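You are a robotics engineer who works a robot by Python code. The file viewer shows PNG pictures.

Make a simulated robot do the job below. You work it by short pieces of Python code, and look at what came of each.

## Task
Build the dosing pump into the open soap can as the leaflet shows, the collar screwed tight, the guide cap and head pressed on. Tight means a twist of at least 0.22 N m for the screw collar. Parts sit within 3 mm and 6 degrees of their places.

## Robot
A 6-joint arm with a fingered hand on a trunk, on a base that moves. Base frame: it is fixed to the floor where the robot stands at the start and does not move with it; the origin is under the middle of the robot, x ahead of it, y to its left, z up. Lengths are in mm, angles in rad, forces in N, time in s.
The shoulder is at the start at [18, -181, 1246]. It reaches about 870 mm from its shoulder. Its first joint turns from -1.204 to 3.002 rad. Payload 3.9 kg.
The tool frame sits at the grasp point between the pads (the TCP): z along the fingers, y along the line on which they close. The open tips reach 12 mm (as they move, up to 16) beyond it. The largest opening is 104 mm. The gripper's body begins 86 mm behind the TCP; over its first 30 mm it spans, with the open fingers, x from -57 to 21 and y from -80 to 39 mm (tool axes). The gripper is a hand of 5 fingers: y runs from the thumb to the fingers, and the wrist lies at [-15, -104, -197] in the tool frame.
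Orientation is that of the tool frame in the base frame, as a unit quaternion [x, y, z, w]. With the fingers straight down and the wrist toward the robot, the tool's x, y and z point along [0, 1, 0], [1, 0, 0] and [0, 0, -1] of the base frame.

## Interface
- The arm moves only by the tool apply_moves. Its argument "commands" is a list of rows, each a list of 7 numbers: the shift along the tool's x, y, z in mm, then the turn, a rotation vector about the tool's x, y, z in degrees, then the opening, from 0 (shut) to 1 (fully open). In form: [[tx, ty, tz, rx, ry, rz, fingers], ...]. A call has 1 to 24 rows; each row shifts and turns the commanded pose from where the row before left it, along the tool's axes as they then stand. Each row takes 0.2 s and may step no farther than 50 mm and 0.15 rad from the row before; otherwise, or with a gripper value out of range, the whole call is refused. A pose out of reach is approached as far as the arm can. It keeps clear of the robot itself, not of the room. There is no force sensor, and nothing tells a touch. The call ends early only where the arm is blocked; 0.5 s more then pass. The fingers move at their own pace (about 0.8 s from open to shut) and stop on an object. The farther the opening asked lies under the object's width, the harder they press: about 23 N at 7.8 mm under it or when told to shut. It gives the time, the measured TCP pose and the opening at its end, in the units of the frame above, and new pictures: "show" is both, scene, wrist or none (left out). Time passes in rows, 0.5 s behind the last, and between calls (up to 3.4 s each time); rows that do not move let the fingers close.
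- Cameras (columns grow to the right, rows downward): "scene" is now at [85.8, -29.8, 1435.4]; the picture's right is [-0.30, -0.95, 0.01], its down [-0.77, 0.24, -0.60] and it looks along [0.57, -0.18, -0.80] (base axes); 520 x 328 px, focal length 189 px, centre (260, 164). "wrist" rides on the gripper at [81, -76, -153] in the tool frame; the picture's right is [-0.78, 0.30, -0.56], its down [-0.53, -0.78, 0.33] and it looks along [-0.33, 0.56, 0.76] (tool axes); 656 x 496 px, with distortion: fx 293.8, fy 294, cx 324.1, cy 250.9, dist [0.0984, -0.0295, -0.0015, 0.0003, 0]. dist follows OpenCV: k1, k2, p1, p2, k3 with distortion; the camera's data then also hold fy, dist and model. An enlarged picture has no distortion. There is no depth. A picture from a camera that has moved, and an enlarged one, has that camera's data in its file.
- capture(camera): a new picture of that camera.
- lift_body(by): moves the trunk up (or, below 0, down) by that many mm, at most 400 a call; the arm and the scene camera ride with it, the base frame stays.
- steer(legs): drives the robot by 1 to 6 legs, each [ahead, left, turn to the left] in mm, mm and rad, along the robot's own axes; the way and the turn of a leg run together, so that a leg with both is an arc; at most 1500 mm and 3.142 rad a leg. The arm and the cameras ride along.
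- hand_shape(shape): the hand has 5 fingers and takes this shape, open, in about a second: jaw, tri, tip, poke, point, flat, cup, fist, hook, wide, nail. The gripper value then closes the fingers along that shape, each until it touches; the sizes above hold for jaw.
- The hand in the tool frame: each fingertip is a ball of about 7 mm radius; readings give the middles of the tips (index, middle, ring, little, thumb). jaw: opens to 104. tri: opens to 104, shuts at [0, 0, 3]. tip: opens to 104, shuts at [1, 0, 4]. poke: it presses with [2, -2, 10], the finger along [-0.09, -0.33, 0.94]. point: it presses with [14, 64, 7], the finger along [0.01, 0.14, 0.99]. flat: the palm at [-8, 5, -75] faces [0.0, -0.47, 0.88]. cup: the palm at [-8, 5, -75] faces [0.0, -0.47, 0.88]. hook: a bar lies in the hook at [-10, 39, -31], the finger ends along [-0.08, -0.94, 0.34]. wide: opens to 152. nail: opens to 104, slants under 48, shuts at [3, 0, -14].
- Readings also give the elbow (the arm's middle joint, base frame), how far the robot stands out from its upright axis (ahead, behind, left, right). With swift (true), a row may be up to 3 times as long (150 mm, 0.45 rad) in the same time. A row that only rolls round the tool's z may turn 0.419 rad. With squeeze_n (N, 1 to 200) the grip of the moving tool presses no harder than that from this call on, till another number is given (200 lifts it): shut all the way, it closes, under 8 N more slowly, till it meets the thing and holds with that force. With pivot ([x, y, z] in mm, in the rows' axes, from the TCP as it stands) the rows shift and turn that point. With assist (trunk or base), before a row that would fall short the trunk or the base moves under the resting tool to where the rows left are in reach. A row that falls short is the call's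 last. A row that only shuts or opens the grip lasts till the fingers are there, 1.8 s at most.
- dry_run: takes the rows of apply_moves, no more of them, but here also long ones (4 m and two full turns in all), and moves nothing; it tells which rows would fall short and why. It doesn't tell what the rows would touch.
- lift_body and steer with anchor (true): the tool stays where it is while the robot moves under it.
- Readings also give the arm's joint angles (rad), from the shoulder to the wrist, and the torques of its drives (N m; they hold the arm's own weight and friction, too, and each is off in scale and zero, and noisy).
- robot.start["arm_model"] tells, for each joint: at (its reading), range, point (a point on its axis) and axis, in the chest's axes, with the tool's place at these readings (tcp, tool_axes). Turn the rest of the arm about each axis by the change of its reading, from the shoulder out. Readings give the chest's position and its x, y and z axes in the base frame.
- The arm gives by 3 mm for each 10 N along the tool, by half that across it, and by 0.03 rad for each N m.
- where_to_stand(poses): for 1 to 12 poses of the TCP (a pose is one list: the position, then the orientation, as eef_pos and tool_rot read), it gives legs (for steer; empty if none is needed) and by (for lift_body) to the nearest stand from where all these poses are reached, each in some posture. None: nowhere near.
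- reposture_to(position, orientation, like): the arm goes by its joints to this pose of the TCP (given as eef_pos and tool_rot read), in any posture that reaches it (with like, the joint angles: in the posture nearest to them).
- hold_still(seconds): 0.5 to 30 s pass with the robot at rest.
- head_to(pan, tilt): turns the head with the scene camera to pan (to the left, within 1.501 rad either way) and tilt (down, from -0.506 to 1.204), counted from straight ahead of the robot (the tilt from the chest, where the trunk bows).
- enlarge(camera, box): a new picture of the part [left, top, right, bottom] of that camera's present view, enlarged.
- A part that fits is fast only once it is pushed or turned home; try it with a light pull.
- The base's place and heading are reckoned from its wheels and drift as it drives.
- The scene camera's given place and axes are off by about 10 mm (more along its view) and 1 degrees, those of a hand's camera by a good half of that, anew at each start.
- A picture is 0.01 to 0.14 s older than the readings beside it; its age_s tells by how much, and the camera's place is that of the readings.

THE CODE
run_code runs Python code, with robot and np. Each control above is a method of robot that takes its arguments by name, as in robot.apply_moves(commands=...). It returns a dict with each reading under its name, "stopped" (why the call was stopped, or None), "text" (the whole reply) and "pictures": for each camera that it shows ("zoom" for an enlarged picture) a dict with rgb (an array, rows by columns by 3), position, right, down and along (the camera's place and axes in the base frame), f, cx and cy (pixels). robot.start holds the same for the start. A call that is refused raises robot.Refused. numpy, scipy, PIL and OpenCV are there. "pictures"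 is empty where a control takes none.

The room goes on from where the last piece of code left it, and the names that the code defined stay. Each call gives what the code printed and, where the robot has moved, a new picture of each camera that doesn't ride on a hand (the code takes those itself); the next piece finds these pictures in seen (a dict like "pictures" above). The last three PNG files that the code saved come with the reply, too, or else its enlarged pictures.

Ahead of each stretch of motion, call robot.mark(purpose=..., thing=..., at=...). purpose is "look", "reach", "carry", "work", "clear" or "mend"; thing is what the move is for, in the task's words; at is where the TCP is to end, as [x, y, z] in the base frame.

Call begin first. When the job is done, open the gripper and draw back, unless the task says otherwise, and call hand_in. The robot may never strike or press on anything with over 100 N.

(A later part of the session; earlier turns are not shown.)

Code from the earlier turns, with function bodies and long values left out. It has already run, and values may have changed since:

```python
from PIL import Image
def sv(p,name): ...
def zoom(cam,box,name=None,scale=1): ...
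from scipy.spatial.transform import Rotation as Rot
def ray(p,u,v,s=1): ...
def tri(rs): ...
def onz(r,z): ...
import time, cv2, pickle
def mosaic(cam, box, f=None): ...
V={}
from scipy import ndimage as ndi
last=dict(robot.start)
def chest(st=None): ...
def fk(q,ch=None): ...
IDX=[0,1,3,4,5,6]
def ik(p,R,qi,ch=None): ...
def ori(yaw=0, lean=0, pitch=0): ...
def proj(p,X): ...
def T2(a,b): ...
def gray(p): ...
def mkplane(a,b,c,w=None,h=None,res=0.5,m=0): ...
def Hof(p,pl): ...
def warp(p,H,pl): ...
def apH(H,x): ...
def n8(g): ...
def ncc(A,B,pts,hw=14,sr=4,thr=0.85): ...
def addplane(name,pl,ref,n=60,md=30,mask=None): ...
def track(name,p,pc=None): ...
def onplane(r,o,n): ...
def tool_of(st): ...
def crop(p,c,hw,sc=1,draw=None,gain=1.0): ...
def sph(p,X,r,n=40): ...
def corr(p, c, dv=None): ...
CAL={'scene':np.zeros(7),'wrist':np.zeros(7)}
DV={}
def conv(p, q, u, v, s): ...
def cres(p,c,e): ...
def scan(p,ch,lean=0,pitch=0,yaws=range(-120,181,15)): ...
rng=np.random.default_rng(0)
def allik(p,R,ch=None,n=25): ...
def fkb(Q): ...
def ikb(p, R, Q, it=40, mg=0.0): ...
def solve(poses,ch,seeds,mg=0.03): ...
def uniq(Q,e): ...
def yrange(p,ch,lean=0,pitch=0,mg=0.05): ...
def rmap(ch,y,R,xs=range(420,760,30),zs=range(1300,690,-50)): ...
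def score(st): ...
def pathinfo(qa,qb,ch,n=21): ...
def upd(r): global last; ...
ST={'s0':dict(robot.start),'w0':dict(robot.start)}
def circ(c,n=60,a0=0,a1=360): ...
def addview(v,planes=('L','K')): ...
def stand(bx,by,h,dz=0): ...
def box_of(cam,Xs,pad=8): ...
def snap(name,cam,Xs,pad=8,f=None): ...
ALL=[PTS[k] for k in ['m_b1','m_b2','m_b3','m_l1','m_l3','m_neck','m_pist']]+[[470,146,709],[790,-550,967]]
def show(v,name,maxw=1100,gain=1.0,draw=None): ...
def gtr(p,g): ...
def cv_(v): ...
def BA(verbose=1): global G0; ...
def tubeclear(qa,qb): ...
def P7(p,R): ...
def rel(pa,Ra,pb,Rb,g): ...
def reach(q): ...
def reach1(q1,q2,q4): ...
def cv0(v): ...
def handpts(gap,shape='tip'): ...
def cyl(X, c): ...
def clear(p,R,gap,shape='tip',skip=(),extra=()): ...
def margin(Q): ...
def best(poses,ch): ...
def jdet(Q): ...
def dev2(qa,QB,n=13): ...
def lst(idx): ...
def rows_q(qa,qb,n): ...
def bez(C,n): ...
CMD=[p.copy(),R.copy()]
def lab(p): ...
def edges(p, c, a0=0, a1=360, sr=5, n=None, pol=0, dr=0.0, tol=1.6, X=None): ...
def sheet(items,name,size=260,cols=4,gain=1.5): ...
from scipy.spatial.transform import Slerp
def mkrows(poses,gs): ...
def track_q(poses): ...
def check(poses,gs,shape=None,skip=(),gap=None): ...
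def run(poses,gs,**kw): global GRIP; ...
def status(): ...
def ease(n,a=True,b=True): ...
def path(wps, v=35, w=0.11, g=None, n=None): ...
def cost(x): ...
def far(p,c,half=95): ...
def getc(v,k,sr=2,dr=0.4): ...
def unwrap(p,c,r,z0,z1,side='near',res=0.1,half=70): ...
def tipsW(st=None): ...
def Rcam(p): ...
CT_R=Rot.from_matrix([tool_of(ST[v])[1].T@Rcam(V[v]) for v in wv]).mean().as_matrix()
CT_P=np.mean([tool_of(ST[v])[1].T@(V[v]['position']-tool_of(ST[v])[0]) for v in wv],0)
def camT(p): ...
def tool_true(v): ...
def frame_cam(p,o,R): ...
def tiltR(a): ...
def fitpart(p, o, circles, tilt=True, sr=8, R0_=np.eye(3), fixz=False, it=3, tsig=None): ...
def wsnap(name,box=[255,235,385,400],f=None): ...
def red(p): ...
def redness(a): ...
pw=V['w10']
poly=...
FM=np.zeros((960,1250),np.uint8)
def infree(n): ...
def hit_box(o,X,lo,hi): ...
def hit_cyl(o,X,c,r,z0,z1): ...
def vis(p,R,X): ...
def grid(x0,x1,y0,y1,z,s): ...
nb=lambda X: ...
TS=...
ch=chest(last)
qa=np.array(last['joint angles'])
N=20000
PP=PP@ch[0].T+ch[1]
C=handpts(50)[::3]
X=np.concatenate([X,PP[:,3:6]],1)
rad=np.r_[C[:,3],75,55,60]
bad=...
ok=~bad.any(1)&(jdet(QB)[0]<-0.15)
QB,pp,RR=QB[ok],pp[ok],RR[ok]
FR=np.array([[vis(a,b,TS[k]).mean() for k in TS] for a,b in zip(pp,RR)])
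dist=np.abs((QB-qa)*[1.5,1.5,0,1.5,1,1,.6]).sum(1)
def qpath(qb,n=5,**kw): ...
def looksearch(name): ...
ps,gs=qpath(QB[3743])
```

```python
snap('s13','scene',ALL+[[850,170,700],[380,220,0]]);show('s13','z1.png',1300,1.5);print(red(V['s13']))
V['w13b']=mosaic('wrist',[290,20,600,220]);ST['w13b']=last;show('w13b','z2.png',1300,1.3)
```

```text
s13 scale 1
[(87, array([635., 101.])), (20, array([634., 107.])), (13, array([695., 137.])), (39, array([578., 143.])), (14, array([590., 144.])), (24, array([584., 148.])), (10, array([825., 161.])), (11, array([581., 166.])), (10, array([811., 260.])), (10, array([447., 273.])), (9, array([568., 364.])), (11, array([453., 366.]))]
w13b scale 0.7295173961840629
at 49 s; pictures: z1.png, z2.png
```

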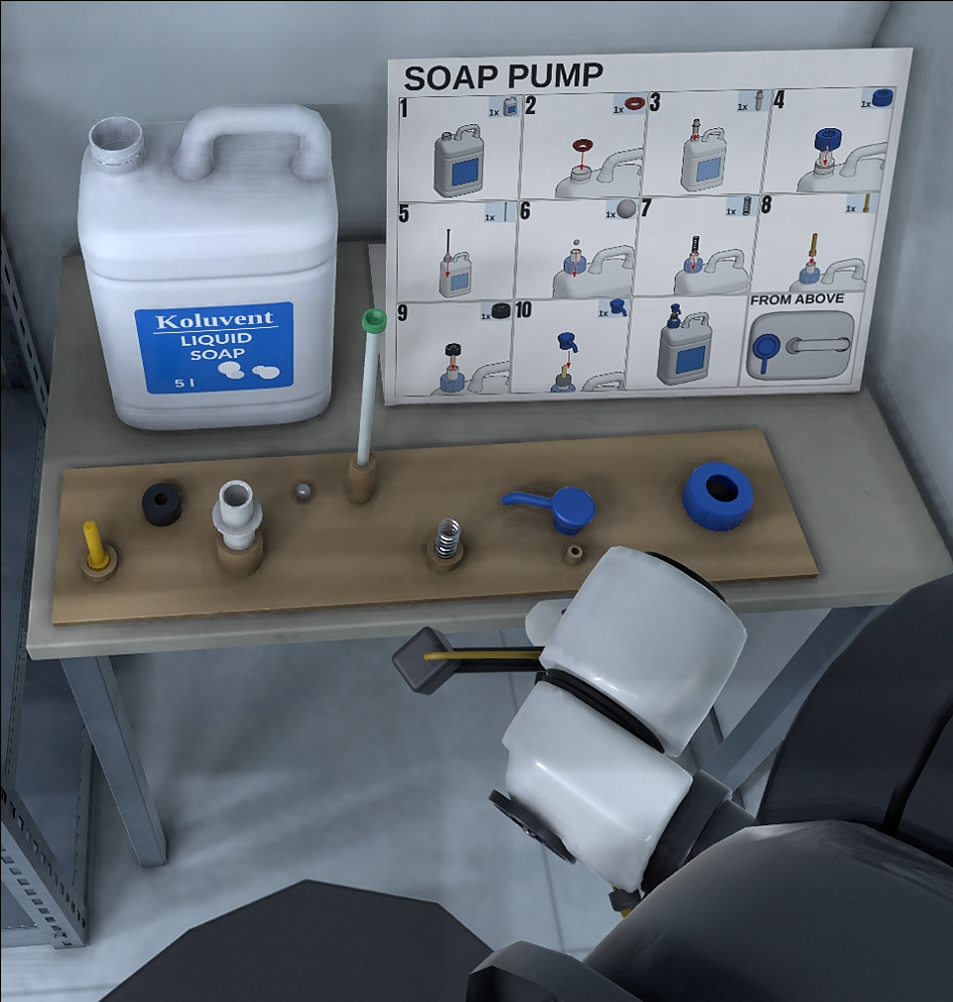

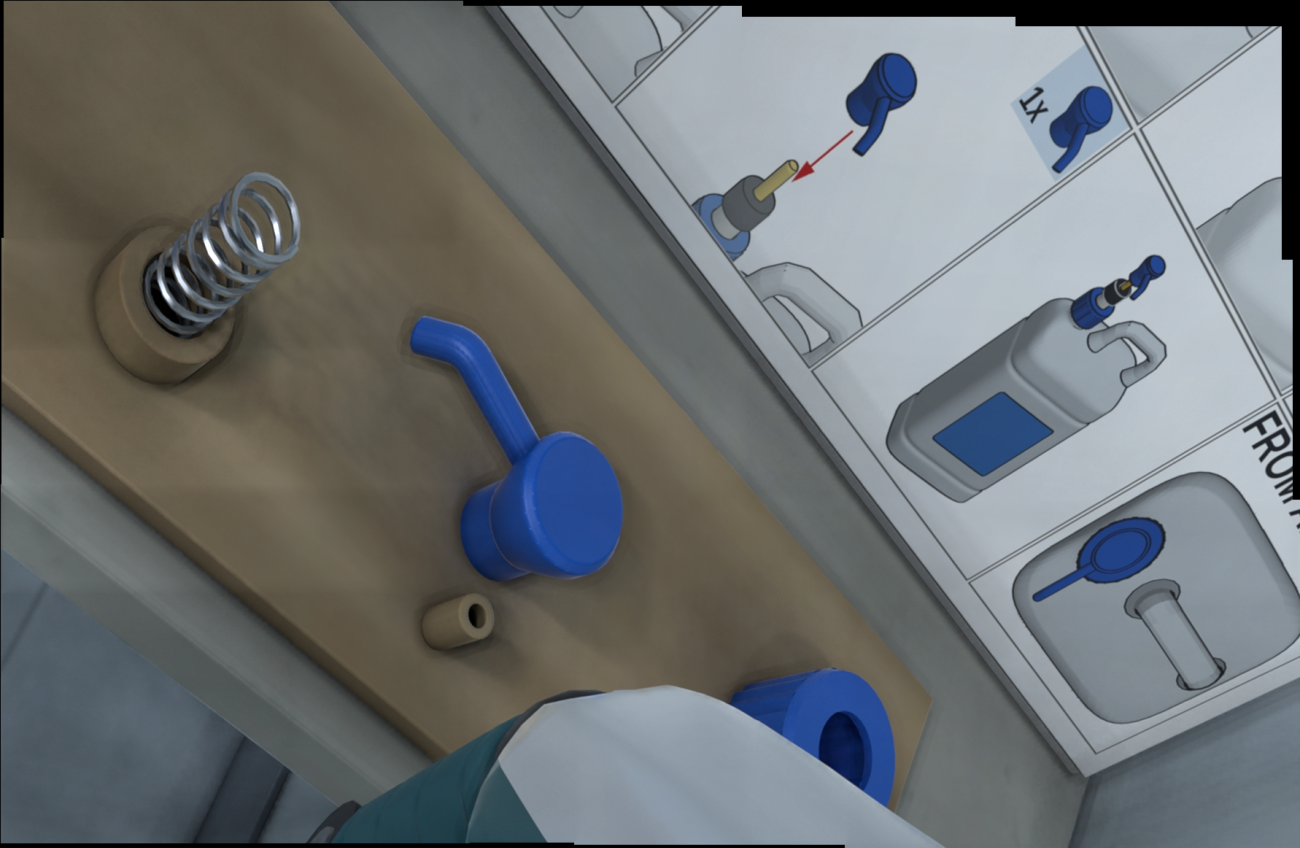

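```python
qa=np.array(last['joint angles']);dist=np.abs((QB-qa)*[1.5,1.5,0,1.5,1,1,.6]).sum(1)
for i in np.argsort(-(FR[:,2]+FR[:,4]-0.08*dist))[:6]: print('  ',i,FR[i],round(dist[i],1),QB[i][IDX],pp[i].round(),'z',RR[i][:,2],'cam',(pp[i]+RR[i]@CT_P).round())
i=np.argmax(FR[:,2]+FR[:,4]-0.08*dist)
ps,gs=qpath(QB[i]);robot.mark(purpose='mend',thing='gasket',at=ps[-1][0].tolist())
if check(ps,gs) and min(clear(p_,R_,50)[0] for p_,R_ in ps)>25: run(ps,gs);looksearch('w14')
```

```text
7019 [0.   0.   0.96 0.17 0.71] 1.6 [-0.61  0.41  1.89  0.8  -1.23  0.37] [ 222. -126.  743.] z [-0.76  0.15 -0.64] cam [ 277. -105.  922.]
   1463 [0.29 0.   0.81 0.4  0.69] 1.2 [-0.77  0.45  2.17  0.61 -1.13  0.54] [ 235. -121.  797.] z [-0.61  0.16 -0.77] cam [255. -98. 983.]
   4508 [0.   0.   1.   0.28 0.56] 2.4 [-0.78  0.4   1.71  0.92 -0.53  0.83] [ 239. -154.  695.] z [-0.35  0.71 -0.61] cam [ 277. -195.  875.]
   5494 [0.43 0.25 1.   0.05 0.36] 2.3 [-0.43  0.23  2.14  0.34 -1.17 -1.01] [399. -67. 832.] z [ 0.36 -0.22 -0.91] cam [ 266. -111.  958.]
   3186 [0.52 0.   0.81 0.29 0.53] 2.0 [-0.56  0.16  2.11  0.35 -1.06 -0.51] [325. -64. 790.] z [-0.02 -0.12 -0.99] cam [222. -75. 948.]
   6824 [0.   0.   1.   0.38 0.42] 3.1 [-0.48  0.27  1.25  0.41 -0.55  1.24] [ 293. -201.  598.] z [-0.24  0.56 -0.79] cam [ 339. -194.  781.]
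elbow [[45.0, -344.0, 1083.0], [55.0, -337.0, 1076.0]]
rows 9 maxstep 21.4 mm 0.109 rad ikerr 0.0 margin 0.37 dq 0.12 clear 137.9 spring @0 qend [-0.61  0.41  1.89  0.8  -1.23  0.37]
dry: every row is in reach
t 50.9 tcp [ 222.6 -126.1  745. ] err [1.33 0.52 1.11] roterr [ 0.14 -0.26  0.11] gap 50.4 tips [-0.3, 32.8, 3.7] [-8.2, -2.7, -47.6] [0.4, -33.8, 2.9] 
  q [-0.613, 0.398, 0.0, 1.908, 0.787, -1.234, 0.37] tq [-1.01, 5.29, -0.05, 7.79, -0.18, -0.01, -0.1] chest [-20.0, -19.3, 1342.4]
w14 scale 1
[]
at 51 s; pictures: scene, z1.png
```

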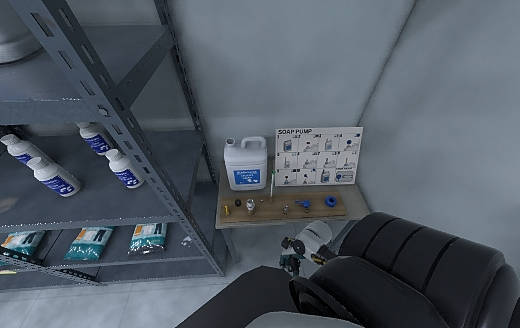

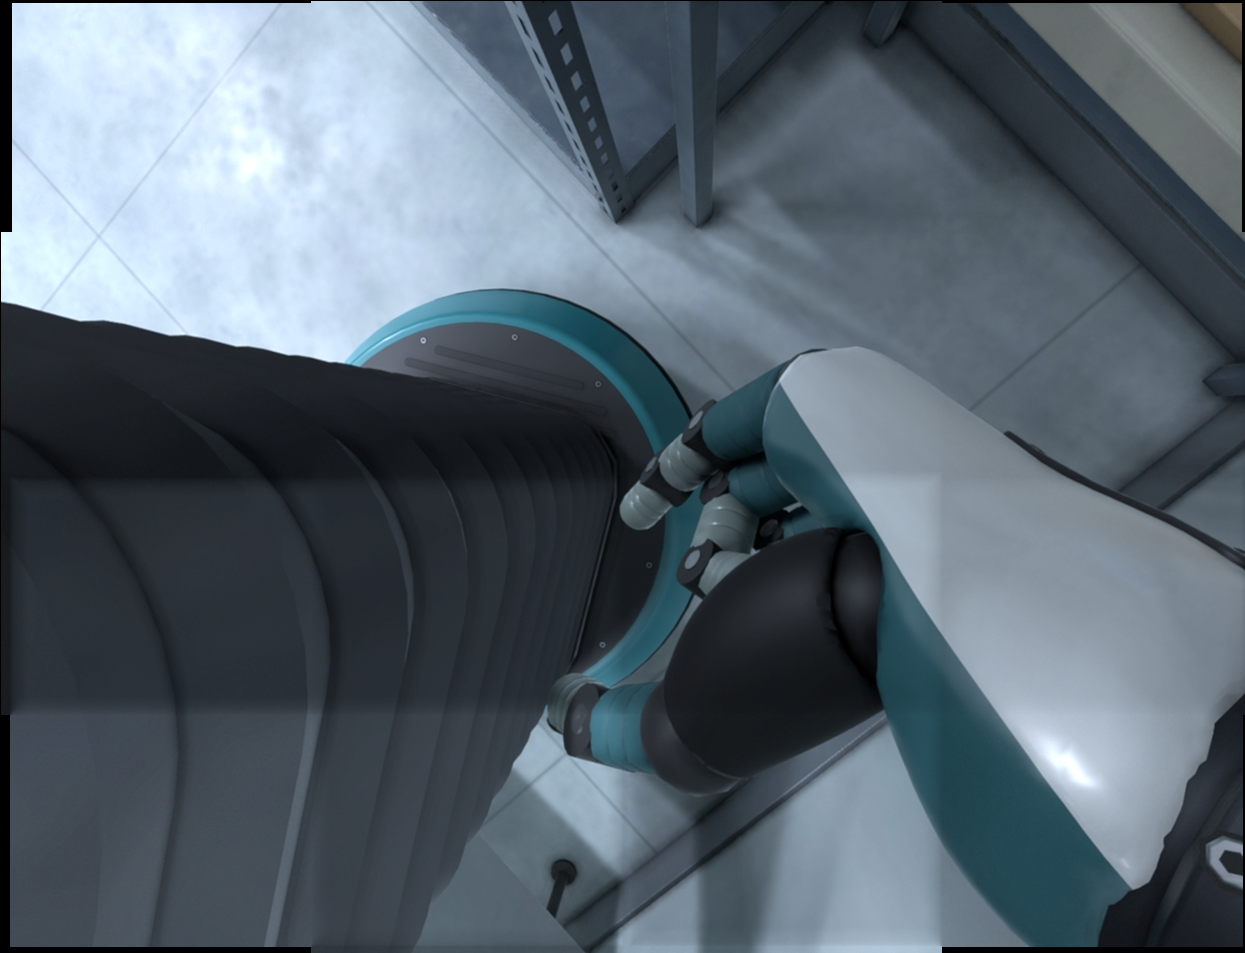

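```python
def vis2(p,R,X):
    o=p+R@CT_P;Rc=R@CT_R;d=(X-o)@Rc;ok=d[:,2]>20
    ok&=infree(d[:,:2]/np.maximum(d[:,2:],1));ok&=~hit_box(o,X,(637,-80,700),(770,106,950))
    a=np.array([655,-130,700.]);n=np.cross([144,0,266],[0,1,0]);t=((a-o)@n)/((X-o)@n);Hh=o+t[:,None]*(X-o)
    return ok&~((t>0)&(t<1)&(Hh[:,1]<-130)&(Hh[:,2]<966))
TB=grid(785,830,-110,110,705,15);TT=grid(690,830,-530,-140,705,28)
cands=[((x,y,z),(yw,l,pt)) for x in (680,720,750) for y in (-80,-20,40) for z in (1060,1110) for yw in (-80,-60,-40,-20,0) for l in (-15,0,15,30) for pt in (-15,0,15)]
m,Q=best([(p,ori(*o)) for p,o in cands],ch)
out=[]
for (p,o),mm,q in zip(cands,m,Q):
    if mm<0.12: continue
    R=ori(*o);p=np.array(p,float);C=handpts(50);X=C[:,:3]@R.T+p
    if (X[:,0]+C[:,3]).max()>825 or clear(p,R,50)[0]<25: continue
    out.append((vis2(p,R,TB).mean(),vis2(p,R,TT).mean(),p,o,mm,q))
out.sort(key=lambda a:-a[0]-a[1])
for a in out[:8]: print(round(a[0],2),round(a[1],2),a[2],a[3],round(a[4],2),a[5][IDX],(a[2]+ori(*a[3])@CT_P).round())
p=cv_('w8') ;print(onz(ray(p,250/.905,310/.905),700))
```

```text
1.0 0.32 [ 720.   40. 1060.] (-60, 0, -15) 0.2 [ 1.11  0.11  0.65 -0.34 -1.74  1.46] [ 773.  110. 1227.]
1.0 0.32 [ 750.  -20. 1060.] (-60, 0, 0) 0.14 [ 1.09  0.14  0.59 -0.58 -1.61  1.45] [ 782.   86. 1212.]
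1.0 0.31 [ 720.  -20. 1060.] (-80, 0, -15) 0.15 [ 1.09  0.2   0.68 -0.29 -1.86  1.71] [ 794.   27. 1227.]
1.0 0.29 [ 720.  -20. 1060.] (-60, 0, -15) 0.2 [ 1.    0.21  0.86 -0.27 -1.81  1.37] [ 773.   50. 1227.]
1.0 0.29 [ 720.   40. 1110.] (-60, 0, -15) 0.18 [ 1.18  0.11  0.68 -0.35 -1.83  1.42] [ 773.  110. 1277.]
1.0 0.29 [ 750.  -80. 1110.] (-60, 0, 0) 0.26 [ 1.04  0.25  0.83 -0.52 -1.74  1.28] [ 782.   26. 1262.]
1.0 0.29 [ 750.  -20. 1060.] (-80, 15, 0) 0.26 [ 1.01  0.12  0.71 -0.63 -1.67  1.87] [ 775.   61. 1228.]
1.0 0.29 [ 750.  -20. 1110.] (-60, 0, 0) 0.2 [ 1.14  0.15  0.65 -0.59 -1.7   1.38] [ 782.   86. 1262.]
[848.95 163.61 700.  ]
at 51 s; pictures: none, as the robot has not moved
```

```python
wp=[((330,-100,800),Slerp([0,1],Rot.from_matrix([CMD[1],ori(5,15)]))(0.55).as_matrix()),((440,-50,900),ori(5,15)),((530,-20,1020),ori(-15,10)),((640,-15,1075),ori(-40,5)),((740,-30,1075),ori(-60,3,-3))]
ps,gs=path(wp,v=42,w=0.13);robot.mark(purpose='mend',thing='gasket',at=ps[-1][0].tolist())
if check(ps,gs) and min(clear(p_,R_,50)[0] for p_,R_ in ps)>25: run(ps,gs);looksearch('w15')
```

```text
rows 20 maxstep 42.9 mm 0.126 rad ikerr 0.0 margin 0.10 dq 0.22 clear 59.6 handle @16 qend [ 1.    0.18  0.83 -0.49 -1.71  1.39]
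dry: every row is in reach
t 55.5 tcp [ 742.1  -30.7 1071.9] err [ 2.1 -0.7 -3.1] roterr [-0.13  0.03 -0.14] gap 50.4 tips [-0.3, 32.8, 3.7] [-8.2, -2.7, -47.6] [0.4, -33.8, 2.9] 
  q [0.983, 0.176, 0.0, 0.866, -0.499, -1.723, 1.386] tq [18.98, 3.95, -0.15, 8.37, -0.88, 0.23, -0.07] chest [-16.2, -16.3, 1340.6]
w15 scale 1
[]
at 56 s; pictures: scene, z1.png
```

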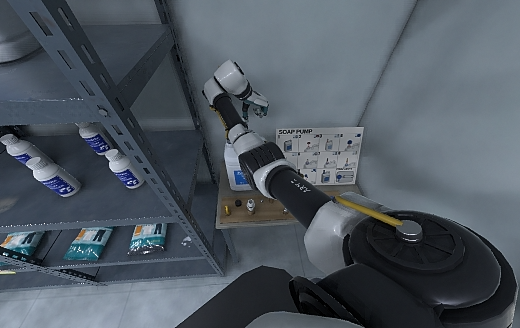

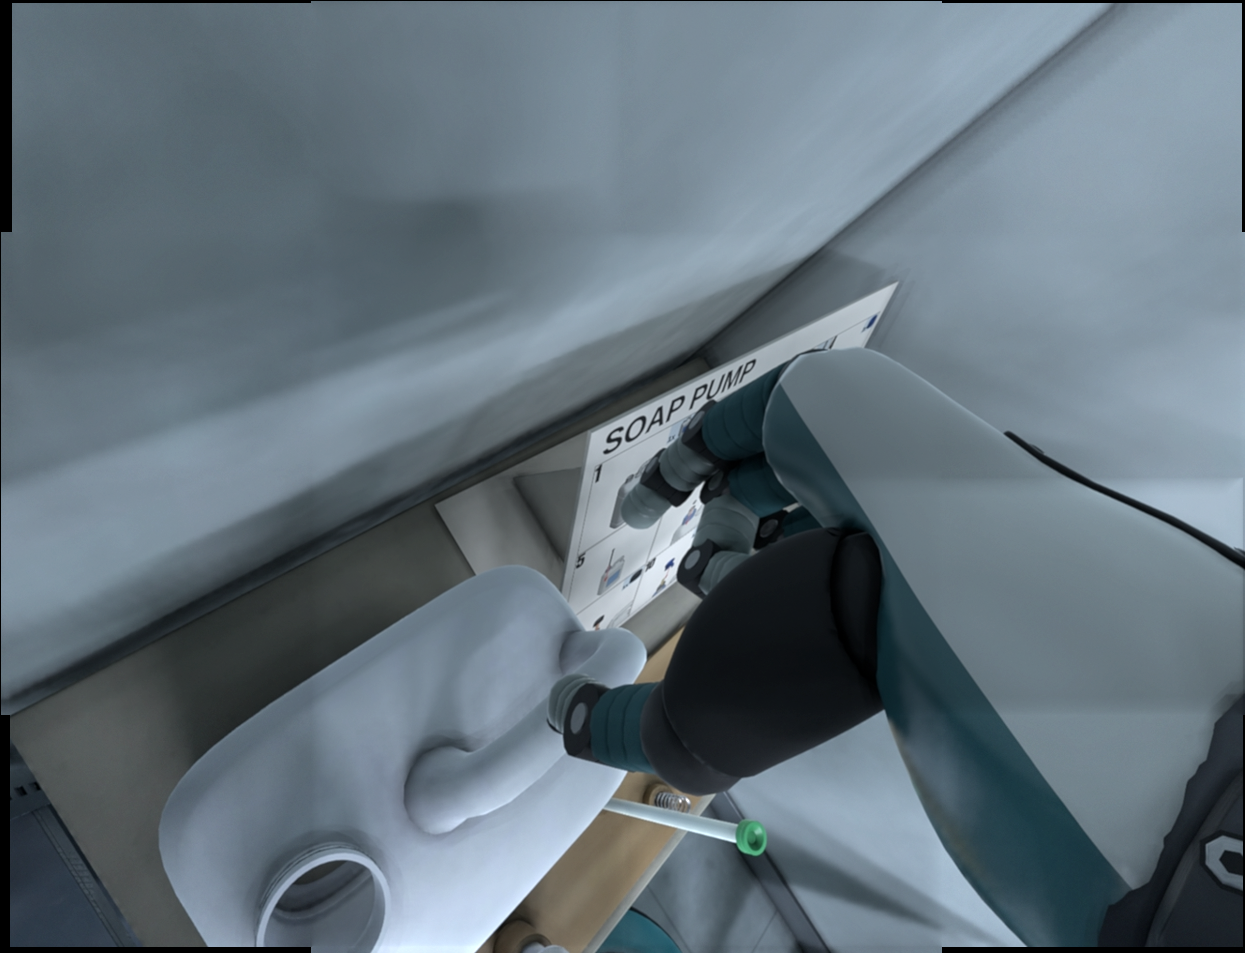

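```python
V['w15b']=mosaic('wrist',[105,410,215,496]);ST['w15b']=last;show('w15b','z1.png',900,1.5)
V['w15c']=mosaic('wrist',[200,150,400,350]);show('w15c','z2.png',1000,1.8)
a=V['s11']['rgb'];Image.fromarray(np.clip(a[120:720,0:900]*1.3,0,255).astype(np.uint8)).resize((1500,1000),Image.LANCZOS).save('z3.png')
```

```text
w15b scale 1
w15c scale 0.8382229673093042
at 56 s; pictures: z1.png, z2.png, z3.png
```

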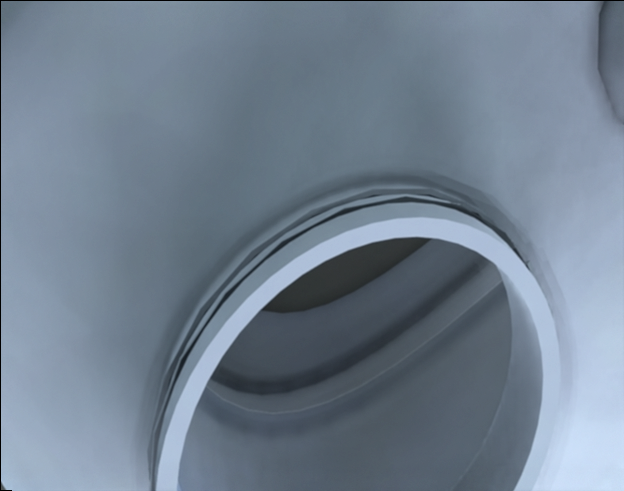

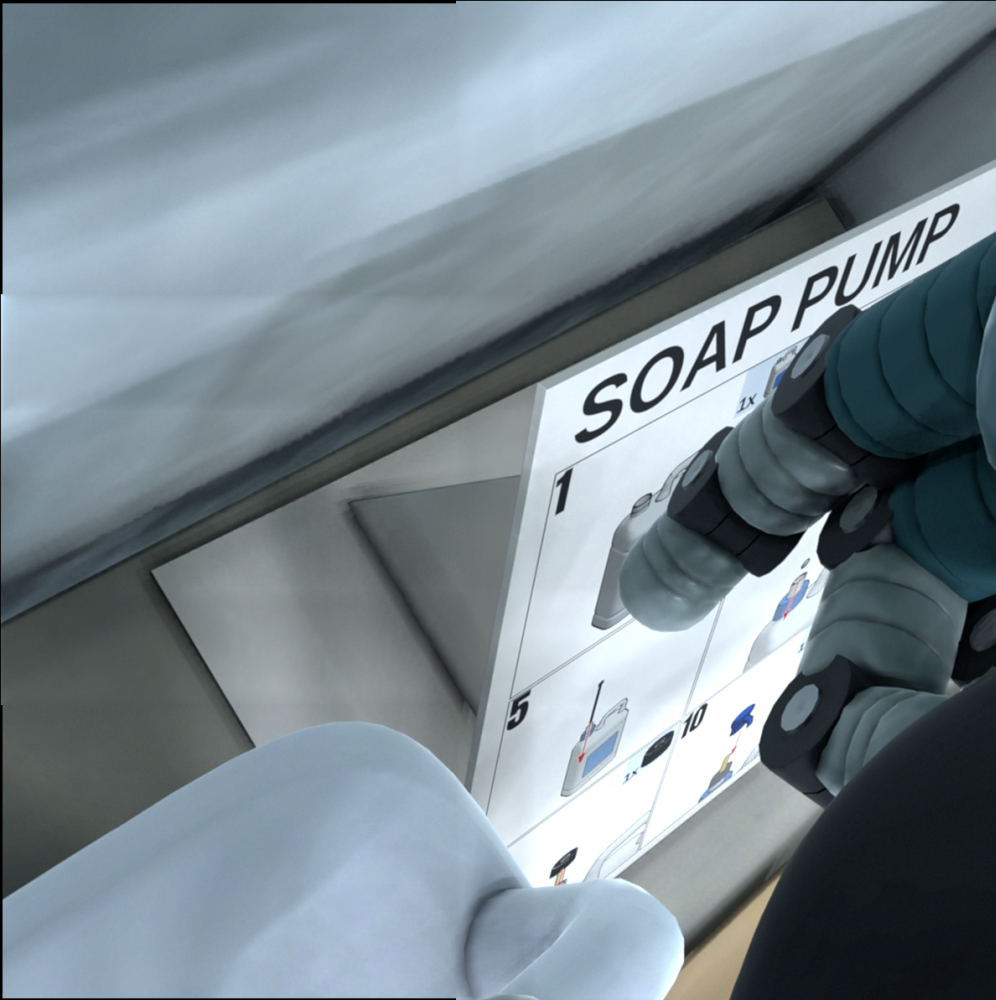

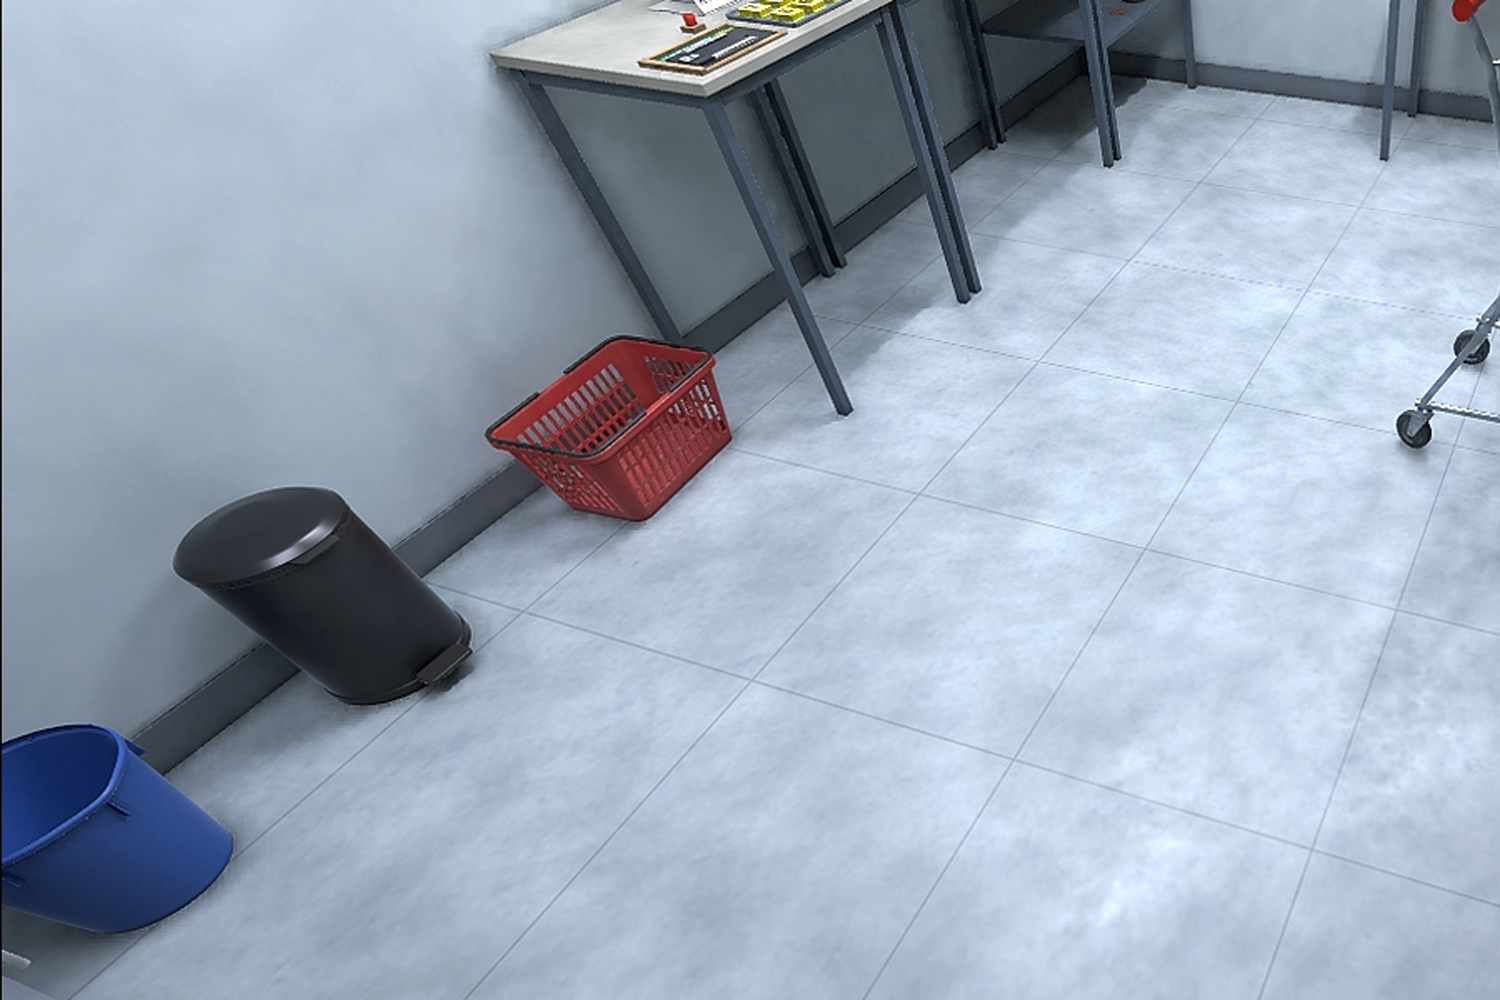

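```python
def cvx(v): return corr(V[v],CAL[V[v]['cam']],DV.get(v))
print('spots',tri([ray(cvx('s9b'),561,716),ray(cvx('w10'),90,413),ray(cvx('w9'),15,624),ray(cvx('s11'),1168,908)]))
p=cvx('s9b')
for n,u in [('shelf hi',(250,298)),('shelf mid',(510,648)),('shelf low',(610,767)),('lowest',(640,818))]: print(n,onplane(ray(p,*u),np.array([382,0,0]),np.array([1,0,0])))
def vis3(p,R,X):
    o=p+R@CT_P;Rc=R@CT_R;d=(X-o)@Rc;ok=d[:,2]>20
    ok&=infree(d[:,:2]/np.maximum(d[:,2:],1))
    if not ok.any(): return ok
    for lo,hi in [((450,-560,660),(848,166,700)),((637,-78,700),(770,106,955))]+[((380,222,z-40),(860,2200,z)) for z in SH]: ok&=~hit_box(o,X,lo,hi)
    return ok&~hit_cyl(o,X,(0,0),270,0,200)&~hit_cyl(o,X,(-30,-20),150,0,1400)
```

```text
spots (array([485.73, 351.26, 488.38]), [np.float64(2.480370154409817), np.float64(1.586857010110887), np.float64(5.590610171059543), np.float64(5.4746531552483555)])
shelf hi [ 382.    242.49 1371.84]
shelf mid [382.   252.09 964.07]
shelf low [382.   244.42 524.81]
lowest [382.   263.72 151.92]
at 56 s; pictures: none, as the robot has not moved
```

```python
SH=[90,490,910,1330]
TS={'s490':grid(430,830,250,950,495,70),'s90':grid(430,830,250,950,95,70),'back':nb(grid(-700,0,-500,600,5,70))}
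N=30000
QB=rng.uniform([-1.0,0.12,0,0.4,-2.0,-1.9,-1.5],[1.0,1.3,0,2.3,2.0,-0.3,2.9],(N,7))
pp,RR,PP,_=fkb(QB);pp=pp@ch[0].T+ch[1];RR=ch[0]@RR;PP=PP@ch[0].T+ch[1]
C=handpts(50)[::3];X=np.einsum('nij,kj->nki',RR,C[:,:3])+pp[:,None];X=np.concatenate([X,PP[:,3:6]],1);rad=np.r_[C[:,3],75,55,60]
bad=(X[...,1]-rad<-520)|((X[...,1]+rad>190)&(X[...,0]+rad>350))|(X[...,0]+rad>830)|((X[...,0]+rad>425)&(X[...,2]-rad<830))|((X[...,0]+rad>530)&(X[...,2]-rad<1030))
bad[:,:-3]|=np.hypot(X[:,:-3,0]+20,X[:,:-3,1]+18)-rad[:-3]<210
ok=~bad.any(1)&(jdet(QB)[0]<-0.12);QB,pp,RR=QB[ok],pp[ok],RR[ok];print(len(QB))
FR=np.array([[vis3(a,b,TS[k]).mean() for k in TS] for a,b in zip(pp,RR)]);qa=np.array([-0.4,0.25,0,2.0,0,-1,0.8]);dist=np.abs((QB-qa)*[1.5,1.5,0,1.5,1,1,.6]).sum(1)
for j,k in enumerate(TS):
    print(k)
    for i in np.argsort(-(FR[:,j]+0.4*FR.sum(1)-0.03*dist))[:5]: print('  ',i,FR[i],round(dist[i],1),QB[i][IDX],pp[i].round(),'z',RR[i][:,2],'cam',(pp[i]+RR[i]@CT_P).round())
```

```text
11651
s490
   1974 [0.97 1.   0.16] 4.2 [-0.5   0.47  1.14  1.76 -0.79  1.62] [ 278. -181.  637.] z [ 0.37  0.89 -0.26] cam [ 321. -346.  715.]
   579 [1.   0.89 0.08] 4.1 [-0.83  0.33  1.6   1.19 -0.44  2.5 ] [ 225. -196.  662.] z [ 0.65  0.62 -0.44] cam [ 211. -355.  762.]
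   4127 [1.   0.98 0.04] 5.4 [-0.09  0.21  0.61  1.99 -0.92  2.  ] [297. -17. 594.] z [ 0.69  0.66 -0.29] cam [ 257. -200.  606.]
   2362 [1.   1.   0.02] 5.5 [-0.22  0.5   0.7   1.92 -1.21  2.13] [ 308. -182.  635.] z [ 0.51  0.77 -0.39] cam [ 310. -369.  661.]
   5230 [0.95 0.79 0.11] 5.4 [ 0.09  0.26  0.52  1.89 -1.1   1.54] [367.  22. 654.] z [0.45 0.89 0.04] cam [ 396. -164.  652.]
s90
   1974 [0.97 1.   0.16] 4.2 [-0.5   0.47  1.14  1.76 -0.79  1.62] [ 278. -181.  637.] z [ 0.37  0.89 -0.26] cam [ 321. -346.  715.]
   2362 [1.   1.   0.02] 5.5 [-0.22  0.5   0.7   1.92 -1.21  2.13] [ 308. -182.  635.] z [ 0.51  0.77 -0.39] cam [ 310. -369.  661.]
   4127 [1.   0.98 0.04] 5.4 [-0.09  0.21  0.61  1.99 -0.92  2.  ] [297. -17. 594.] z [ 0.69  0.66 -0.29] cam [ 257. -200.  606.]
   579 [1.   0.89 0.08] 4.1 [-0.83  0.33  1.6   1.19 -0.44  2.5 ] [ 225. -196.  662.] z [ 0.65  0.62 -0.44] cam [ 211. -355.  762.]
   5532 [0.56 1.   0.01] 3.8 [-0.38  0.26  1.09  1.3  -0.75  2.28] [ 261. -121.  579.] z [ 0.49  0.72 -0.49] cam [ 281. -287.  665.]
back
   9627 [0.62 0.65 0.63] 5.1 [-0.96  0.62  1.57  1.73 -0.99 -1.46] [  43. -285.  717.] z [-0.6   0.04 -0.8 ] cam [  60. -356.  891.]
   8265 [0.   0.55 0.68] 5.3 [-0.83  0.52  1.19  1.61 -0.93 -1.42] [  14. -362.  653.] z [-0.65 -0.08 -0.76] cam [  34. -387.  839.]
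   4986 [0.   0.8  0.59] 5.6 [-0.84  0.59  1.27  1.88 -0.83 -1.36] [  77. -316.  662.] z [-0.58  0.13 -0.8 ] cam [  76. -355.  846.]
   3291 [0.64 0.18 0.55] 5.9 [-0.45  0.93  1.2   1.81 -1.49 -1.44] [ 289. -345.  775.] z [-0.61 -0.08 -0.79] cam [ 321. -409.  949.]
   11589 [0.12 0.53 0.58] 5.1 [-0.98  0.76  1.73  1.66 -1.15 -1.26] [  61. -293.  768.] z [-0.7  -0.1  -0.71] cam [ 114. -353.  938.]
at 56 s; pictures: none, as the robot has not moved
```

```python
qb=np.array([-0.6,0.42,0,1.33,1.55,-0.7,1.7]);pb,Rb,_=fk(qb,ch);print(pb,[vis3(pb,Rb,TS[k]).mean() for k in TS],jdet(qb[None]))
m,Q=best([((420,-80,880),ori(5,15))],ch);q1=Q[0];qm=np.array([-0.7,0.42,0,1.85,0.6,-0.85,1.2])
QQ=bez(np.array([q1,qm,qb]),7);print(jdet(QQ)[0])
wp=[((640,-15,1075),ori(-40,5)),((530,-25,1020),ori(-15,10))]+[fk(q,ch)[:2] for q in QQ];print(np.array([w[0] for w in wp]).round())
ps,gs=path(wp,v=44,w=0.135);robot.mark(purpose='mend',thing='gasket',at=ps[-1][0].tolist())
def tabclear(p,R,gap=50):
    C=handpts(gap);X=C[:,:3]@R.T+p;return (np.linalg.norm(np.maximum(np.c_[448-X[:,0],X[:,2]-707],0),axis=1)-C[:,3]).min()
print(min(tabclear(*a) for a in ps))
if check(ps,gs) and min(clear(p_,R_,50)[0] for p_,R_ in ps)>25 and min(tabclear(*a) for a in ps)>30: run(ps,gs);looksearch('w16')
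```

```text
[ 253.55 -162.99  645.16] [np.float64(0.7878787878787878), np.float64(0.9242424242424242), np.float64(0.19718309859154928)] (array([-0.81]), array([0.2]))
[-0.4  -0.53 -0.67 -0.78 -0.86 -0.87 -0.81]
[[ 640.  -15. 1075.]
 [ 530.  -25. 1020.]
 [ 420.  -80.  880.]
 [ 379.  -90.  817.]
 [ 336. -102.  765.]
 [ 298. -115.  725.]
 [ 270. -128.  694.]
 [ 255. -143.  668.]
 [ 254. -163.  645.]]
83.98126264521291
rows 30 maxstep 47.9 mm 0.136 rad ikerr 0.0 margin 0.12 dq 0.23 clear 60.7 handle @2 qend [-0.61  0.42  1.34  1.56 -0.7   1.7 ]
dry: every row is in reach
t 62.4 tcp [ 253.1 -162.5  645.2] err [-0.45  0.49  0.04] roterr [ 0.03 -0.03 -0.02] gap 50.4 tips [-0.3, 32.8, 3.7] [-8.2, -2.7, -47.6] [0.4, -33.8, 2.9] 
  q [-0.609, 0.417, 0.0, 1.347, 1.534, -0.693, 1.716] tq [-2.21, 6.64, -0.18, 4.09, 0.17, -0.24, -0.16] chest [-20.4, -19.9, 1341.3]
w16 scale 1
[]
at 62 s; pictures: scene, z1.png
```

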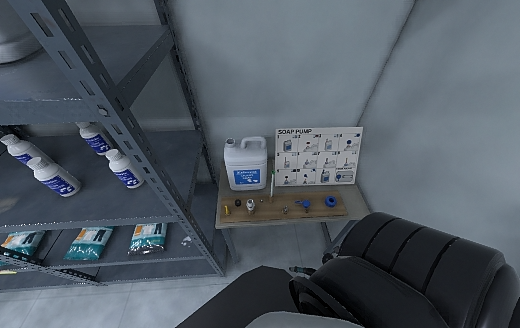

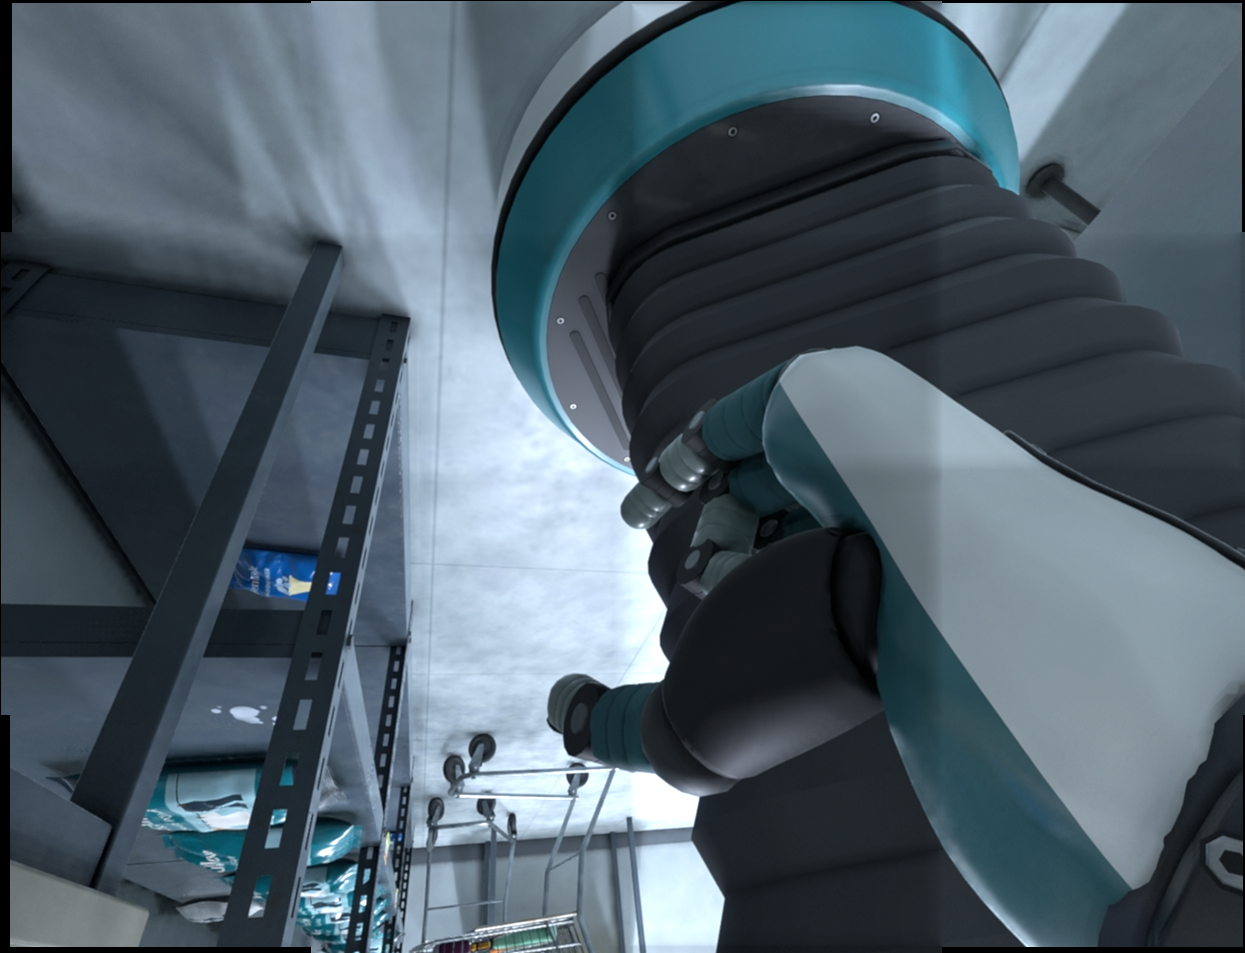

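```python
print('foot',tri([ray(cvx('w16'),1045,180),ray(cvx('w14'),563,872)]))
for u in [(415,940),(0,740),(432,938)]: print(onz(ray(cvx('s11'),*u),900))
print('checker',[onplane(ray(cvx('s12'),u[0]/.8344,u[1]/.8344),np.array([0,y,0]),np.array([0,1,0])) for u,y in [((992,436),-570),((1165,573),-520),((1222,255),-500)]])
V['w16b']=mosaic('wrist',[0,130,260,496],f=1176.);show('w16b','z1.png',1300,2.0);print(red(V['w16b']))
```

```text
foot (array([  15.06, -265.12,  495.17]), [np.float64(44.26285443213305), np.float64(44.262854432133025)])
[-339.7   12.3  900. ]
[-878.35    6.85  900.  ]
[-326.64   18.16  900.  ]
checker [array([  62.79, -570.  ,  999.42]), array([-119.7 , -520.  , 1053.55]), array([  61.3 , -500.  , 1311.12])]
w16b scale 0.9226401703335699
[]
at 62 s; pictures: z1.png
```

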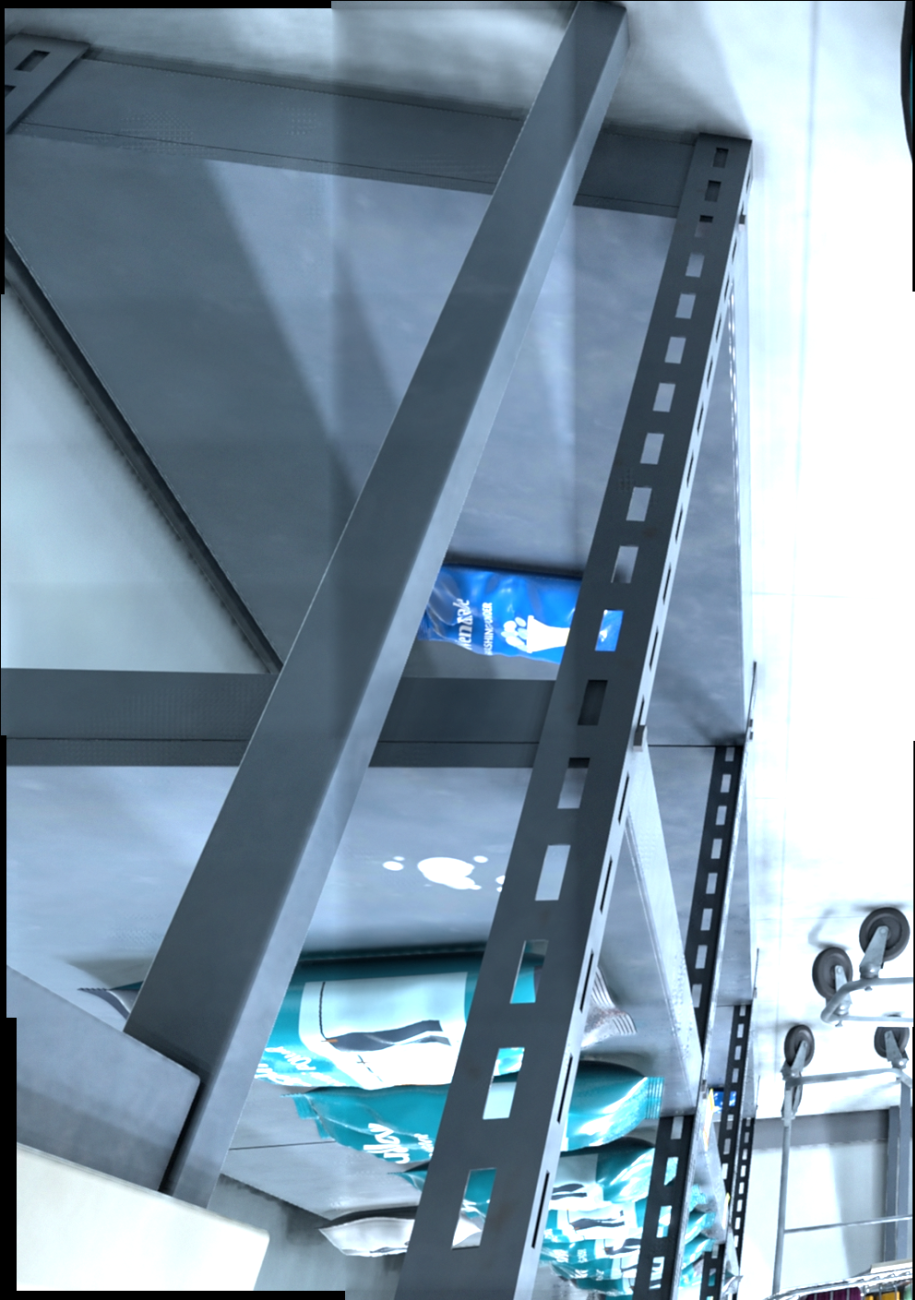

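```python
def vis4(p,R,X):
    o=p+R@CT_P;Rc=R@CT_R;d=(X-o)@Rc;ok=d[:,2]>20
    ok&=infree(d[:,:2]/np.maximum(d[:,2:],1))
    if not ok.any(): return ok
    ok&=~hit_box(o,X,(-880,-570,130),(-335,10,900))
    return ok&~hit_cyl(o,X,(0,0),270,0,200)&~hit_cyl(o,X,(-20,-15),170,0,1400)
TB=nb(grid(-880,-50,-540,500,5,60))
N=30000
QB=rng.uniform([-1.0,0.15,0,0.3,-2.4,-1.9,-2.0],[0.3,0.8,0,1.8,2.4,-0.3,2.9],(N,7))
pp,RR,PP,_=fkb(QB);pp=pp@ch[0].T+ch[1];RR=ch[0]@RR;PP=PP@ch[0].T+ch[1]
C=handpts(50)[::3];X=np.einsum('nij,kj->nki',RR,C[:,:3])+pp[:,None];X=np.concatenate([X,PP[:,3:6]],1);rad=np.r_[C[:,3],75,60,110]
bad=(X[...,1]-rad<-520)|(X[...,0]+rad>425)|(X[...,0]-rad<-280)|((X[...,1]-rad<-460)&(X[...,2]+rad>970)&(X[...,0]-rad<100))
bad[:,:-3]|=np.hypot(X[:,:-3,0]+20,X[:,:-3,1]+18)-rad[:-3]<230
ok=~bad.any(1)&(jdet(QB)[0]<-0.12);QB,pp,RR=QB[ok],pp[ok],RR[ok];print(len(QB))
FR=np.array([vis4(a,b,TB).mean() for a,b in zip(pp,RR)]);qa=np.array(last['joint angles']);dist=np.abs((QB-qa)*[1.5,1.5,0,1.5,1,1,.6]).sum(1)
for i in np.argsort(-(FR-0.03*dist))[:8]: print('  ',i,round(FR[i],2),round(dist[i],1),QB[i][IDX],pp[i].round(),'z',RR[i][:,2],'cam',(pp[i]+RR[i]@CT_P).round())
```

```text
3178
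   1406 0.28 2.5 [-0.5   0.2   0.44  1.01 -0.57  1.67] [ -65. -374.  549.] z [-0.11  0.55 -0.83] cam [  62. -443.  670.]
   1114 0.26 2.0 [-0.63  0.22  0.73  1.51 -0.44  2.58] [  -0. -355.  539.] z [ 0.48  0.07 -0.88] cam [ -27. -465.  690.]
   136 0.26 2.6 [-1.    0.31  1.35  0.82 -1.16  2.77] [ -90. -393.  668.] z [-0.21  0.33 -0.92] cam [  37. -486.  771.]
   438 0.24 2.2 [-0.54  0.16  0.53  1.32 -0.61  1.38] [ -80. -292.  551.] z [-0.03  0.73 -0.69] cam [  34. -394.  660.]
   293 0.26 2.9 [-0.52  0.23  0.56  0.74 -0.94  2.16] [ -78. -401.  580.] z [-0.31  0.41 -0.86] cam [  72. -469.  671.]
   1896 0.24 2.4 [-0.54  0.17  0.63  1.09 -0.72  2.3 ] [ -54. -313.  540.] z [ 0.11  0.45 -0.89] cam [  26. -433.  661.]
   1208 0.25 2.6 [-0.7   0.21  0.72  2.06 -0.4   2.4 ] [ -34. -345.  552.] z [ 0.51 -0.1  -0.85] cam [-107. -438.  698.]
   578 0.25 2.7 [-0.59  0.16  0.73  0.8  -0.98  2.21] [ -99. -325.  575.] z [-0.25  0.52 -0.82] cam [  41. -418.  659.]
at 62 s; pictures: none, as the robot has not moved
```

```python
def redspots(v,thr=7):
    a=cv2.GaussianBlur(V[v]['rgb'].astype(np.float32),(0,0),0.8);rd=a[...,0]-np.maximum(a[...,1],a[...,2])-0.8*np.maximum(a[...,1]-a[...,2],0)
    bg=cv2.medianBlur(np.clip(rd+128,0,255).astype(np.uint8),31).astype(np.float32)-128
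    m=(rd-bg>thr)&(rd>-4);l,n=ndi.label(m);ix=range(1,n+1)
    return [(v,int(s),np.round(c[::-1]),float(x)) for s,c,x in zip(ndi.sum(m,l,ix),ndi.center_of_mass(m,l,ix),ndi.maximum(rd,l,ix)) if 3<s<900 and x>5]
sp=[]
for v in ['s11','w14','w16','w13','w15','s9b','w10']:
    for s in redspots(v):
        X=onz(ray(cvx(v),*s[2]),5);o,d=ray(cvx(v),*s[2])
        if d[2]<0 and X[0]<900 and -600<X[1]<4500 and X[0]>-2200: sp.append(s+(X,))
print(len(sp))
ims=[]
for s in sp[:96]:
    im,_=crop(V[s[0]],s[2],20,3,None,1.4);cv2.putText(im,f'{s[0]} {int(s[2][0])},{int(s[2][1])}',(1,10),0,0.35,(255,255,0),1);ims.append(im)
while len(ims)%12: ims.append(np.zeros_like(ims[0]))
Image.fromarray(np.vstack([np.hstack(ims[i:i+12]) for i in range(0,len(ims),12)])).save('z1.png')
```

```text
34
at 62 s; pictures: z1.png
```

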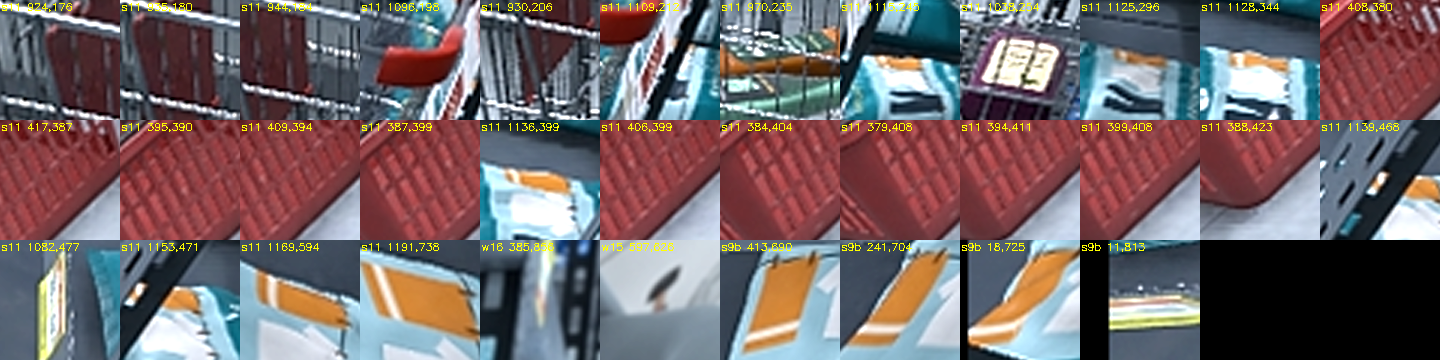

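```python
TL=nb(grid(-600,50,60,750,5,50))
N=40000
QB=rng.uniform([-0.7,-0.08,0,0.4,-1.0,-1.95,-2.0],[1.0,0.6,0,2.3,2.4,-0.3,2.9],(N,7));QB=QB[margin(QB)>0.05]
pp,RR,PP,_=fkb(QB);pp=pp@ch[0].T+ch[1];RR=ch[0]@RR;PP=PP@ch[0].T+ch[1]
X=np.einsum('nij,kj->nki',RR,C[:,:3])+pp[:,None];X=np.concatenate([X,PP[:,3:6]],1);rad=np.r_[C[:,3],75,60,70]
bad=(X[...,1]-rad<-480)|((X[...,1]+rad>180)&(X[...,0]+rad>350))|((X[...,0]+rad>425)&(X[...,2]-rad<830))|((X[...,0]+rad>520))
bad[:,:-3]|=np.hypot(X[:,:-3,0]+20,X[:,:-3,1]+18)-rad[:-3]<225
ok=~bad.any(1)&(jdet(QB)[0]<-0.12);QB,pp,RR,X=QB[ok],pp[ok],RR[ok],X[ok];print(len(QB))
FR=np.array([vis4(a,b,TL).mean() for a,b in zip(pp,RR)]);dist=np.abs((QB-qa)*[1.5,1.5,0,1.5,1,1,.6]).sum(1);xm=(X[...,0]+rad).max(1)
for i in np.argsort(-(FR-0.03*dist))[:8]: print('  ',i,round(FR[i],2),round(dist[i],1),QB[i][IDX],pp[i].round(),'z',RR[i][:,2],'cam',(pp[i]+RR[i]@CT_P).round(),round(xm[i]))
print([round(vis4(*tool_of(ST[v]),TL).mean(),2) for v in ('w14','w16')])
```

```text
3943
   2734 0.79 3.6 [-0.06  0.46  2.25  1.61 -1.72  2.08] [ 287.  105. 1058.] z [-0.7   0.7   0.13] cam [ 457.   47. 1115.] 493
   3120 0.84 5.9 [ 0.17 -0.02  2.1   0.56 -1.9   0.46] [387. 133. 990.] z [-0.6   0.26 -0.75] cam [ 396.  107. 1176.] 508
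   2083 0.77 3.8 [ 0.05  0.08  1.39  0.87 -1.91  1.11] [266.  71. 794.] z [-0.9   0.44 -0.02] cam [438.  76. 872.] 505
   739 0.77 4.1 [ 0.09  0.52  2.29  1.87 -1.72  1.86] [ 267.  105. 1141.] z [-0.88  0.43  0.2 ] cam [ 440.   72. 1208.] 504
   306 0.73 3.0 [-0.26  0.12  2.09  1.54 -1.45  1.47] [ 249.  166. 1022.] z [-0.6   0.66  0.46] cam [ 401.   58. 1044.] 436
   3323 0.8 5.3 [ 0.08  0.09  2.03  0.81 -1.93  0.35] [340.  99. 945.] z [-0.75  0.1  -0.66] cam [ 380.   79. 1128.] 513
   2112 0.79 5.4 [-0.06  0.09  2.21  0.48 -1.86  0.8 ] [361.  60. 942.] z [-0.61  0.34 -0.72] cam [ 393.   61. 1127.] 468
   728 0.77 4.9 [-0.13  0.11  2.06  0.67 -1.92  0.79] [294.  41. 885.] z [-0.83  0.24 -0.5 ] cam [ 381.   57. 1051.] 470
[np.float64(0.31), np.float64(0.08)]
at 62 s; pictures: none, as the robot has not moved
```

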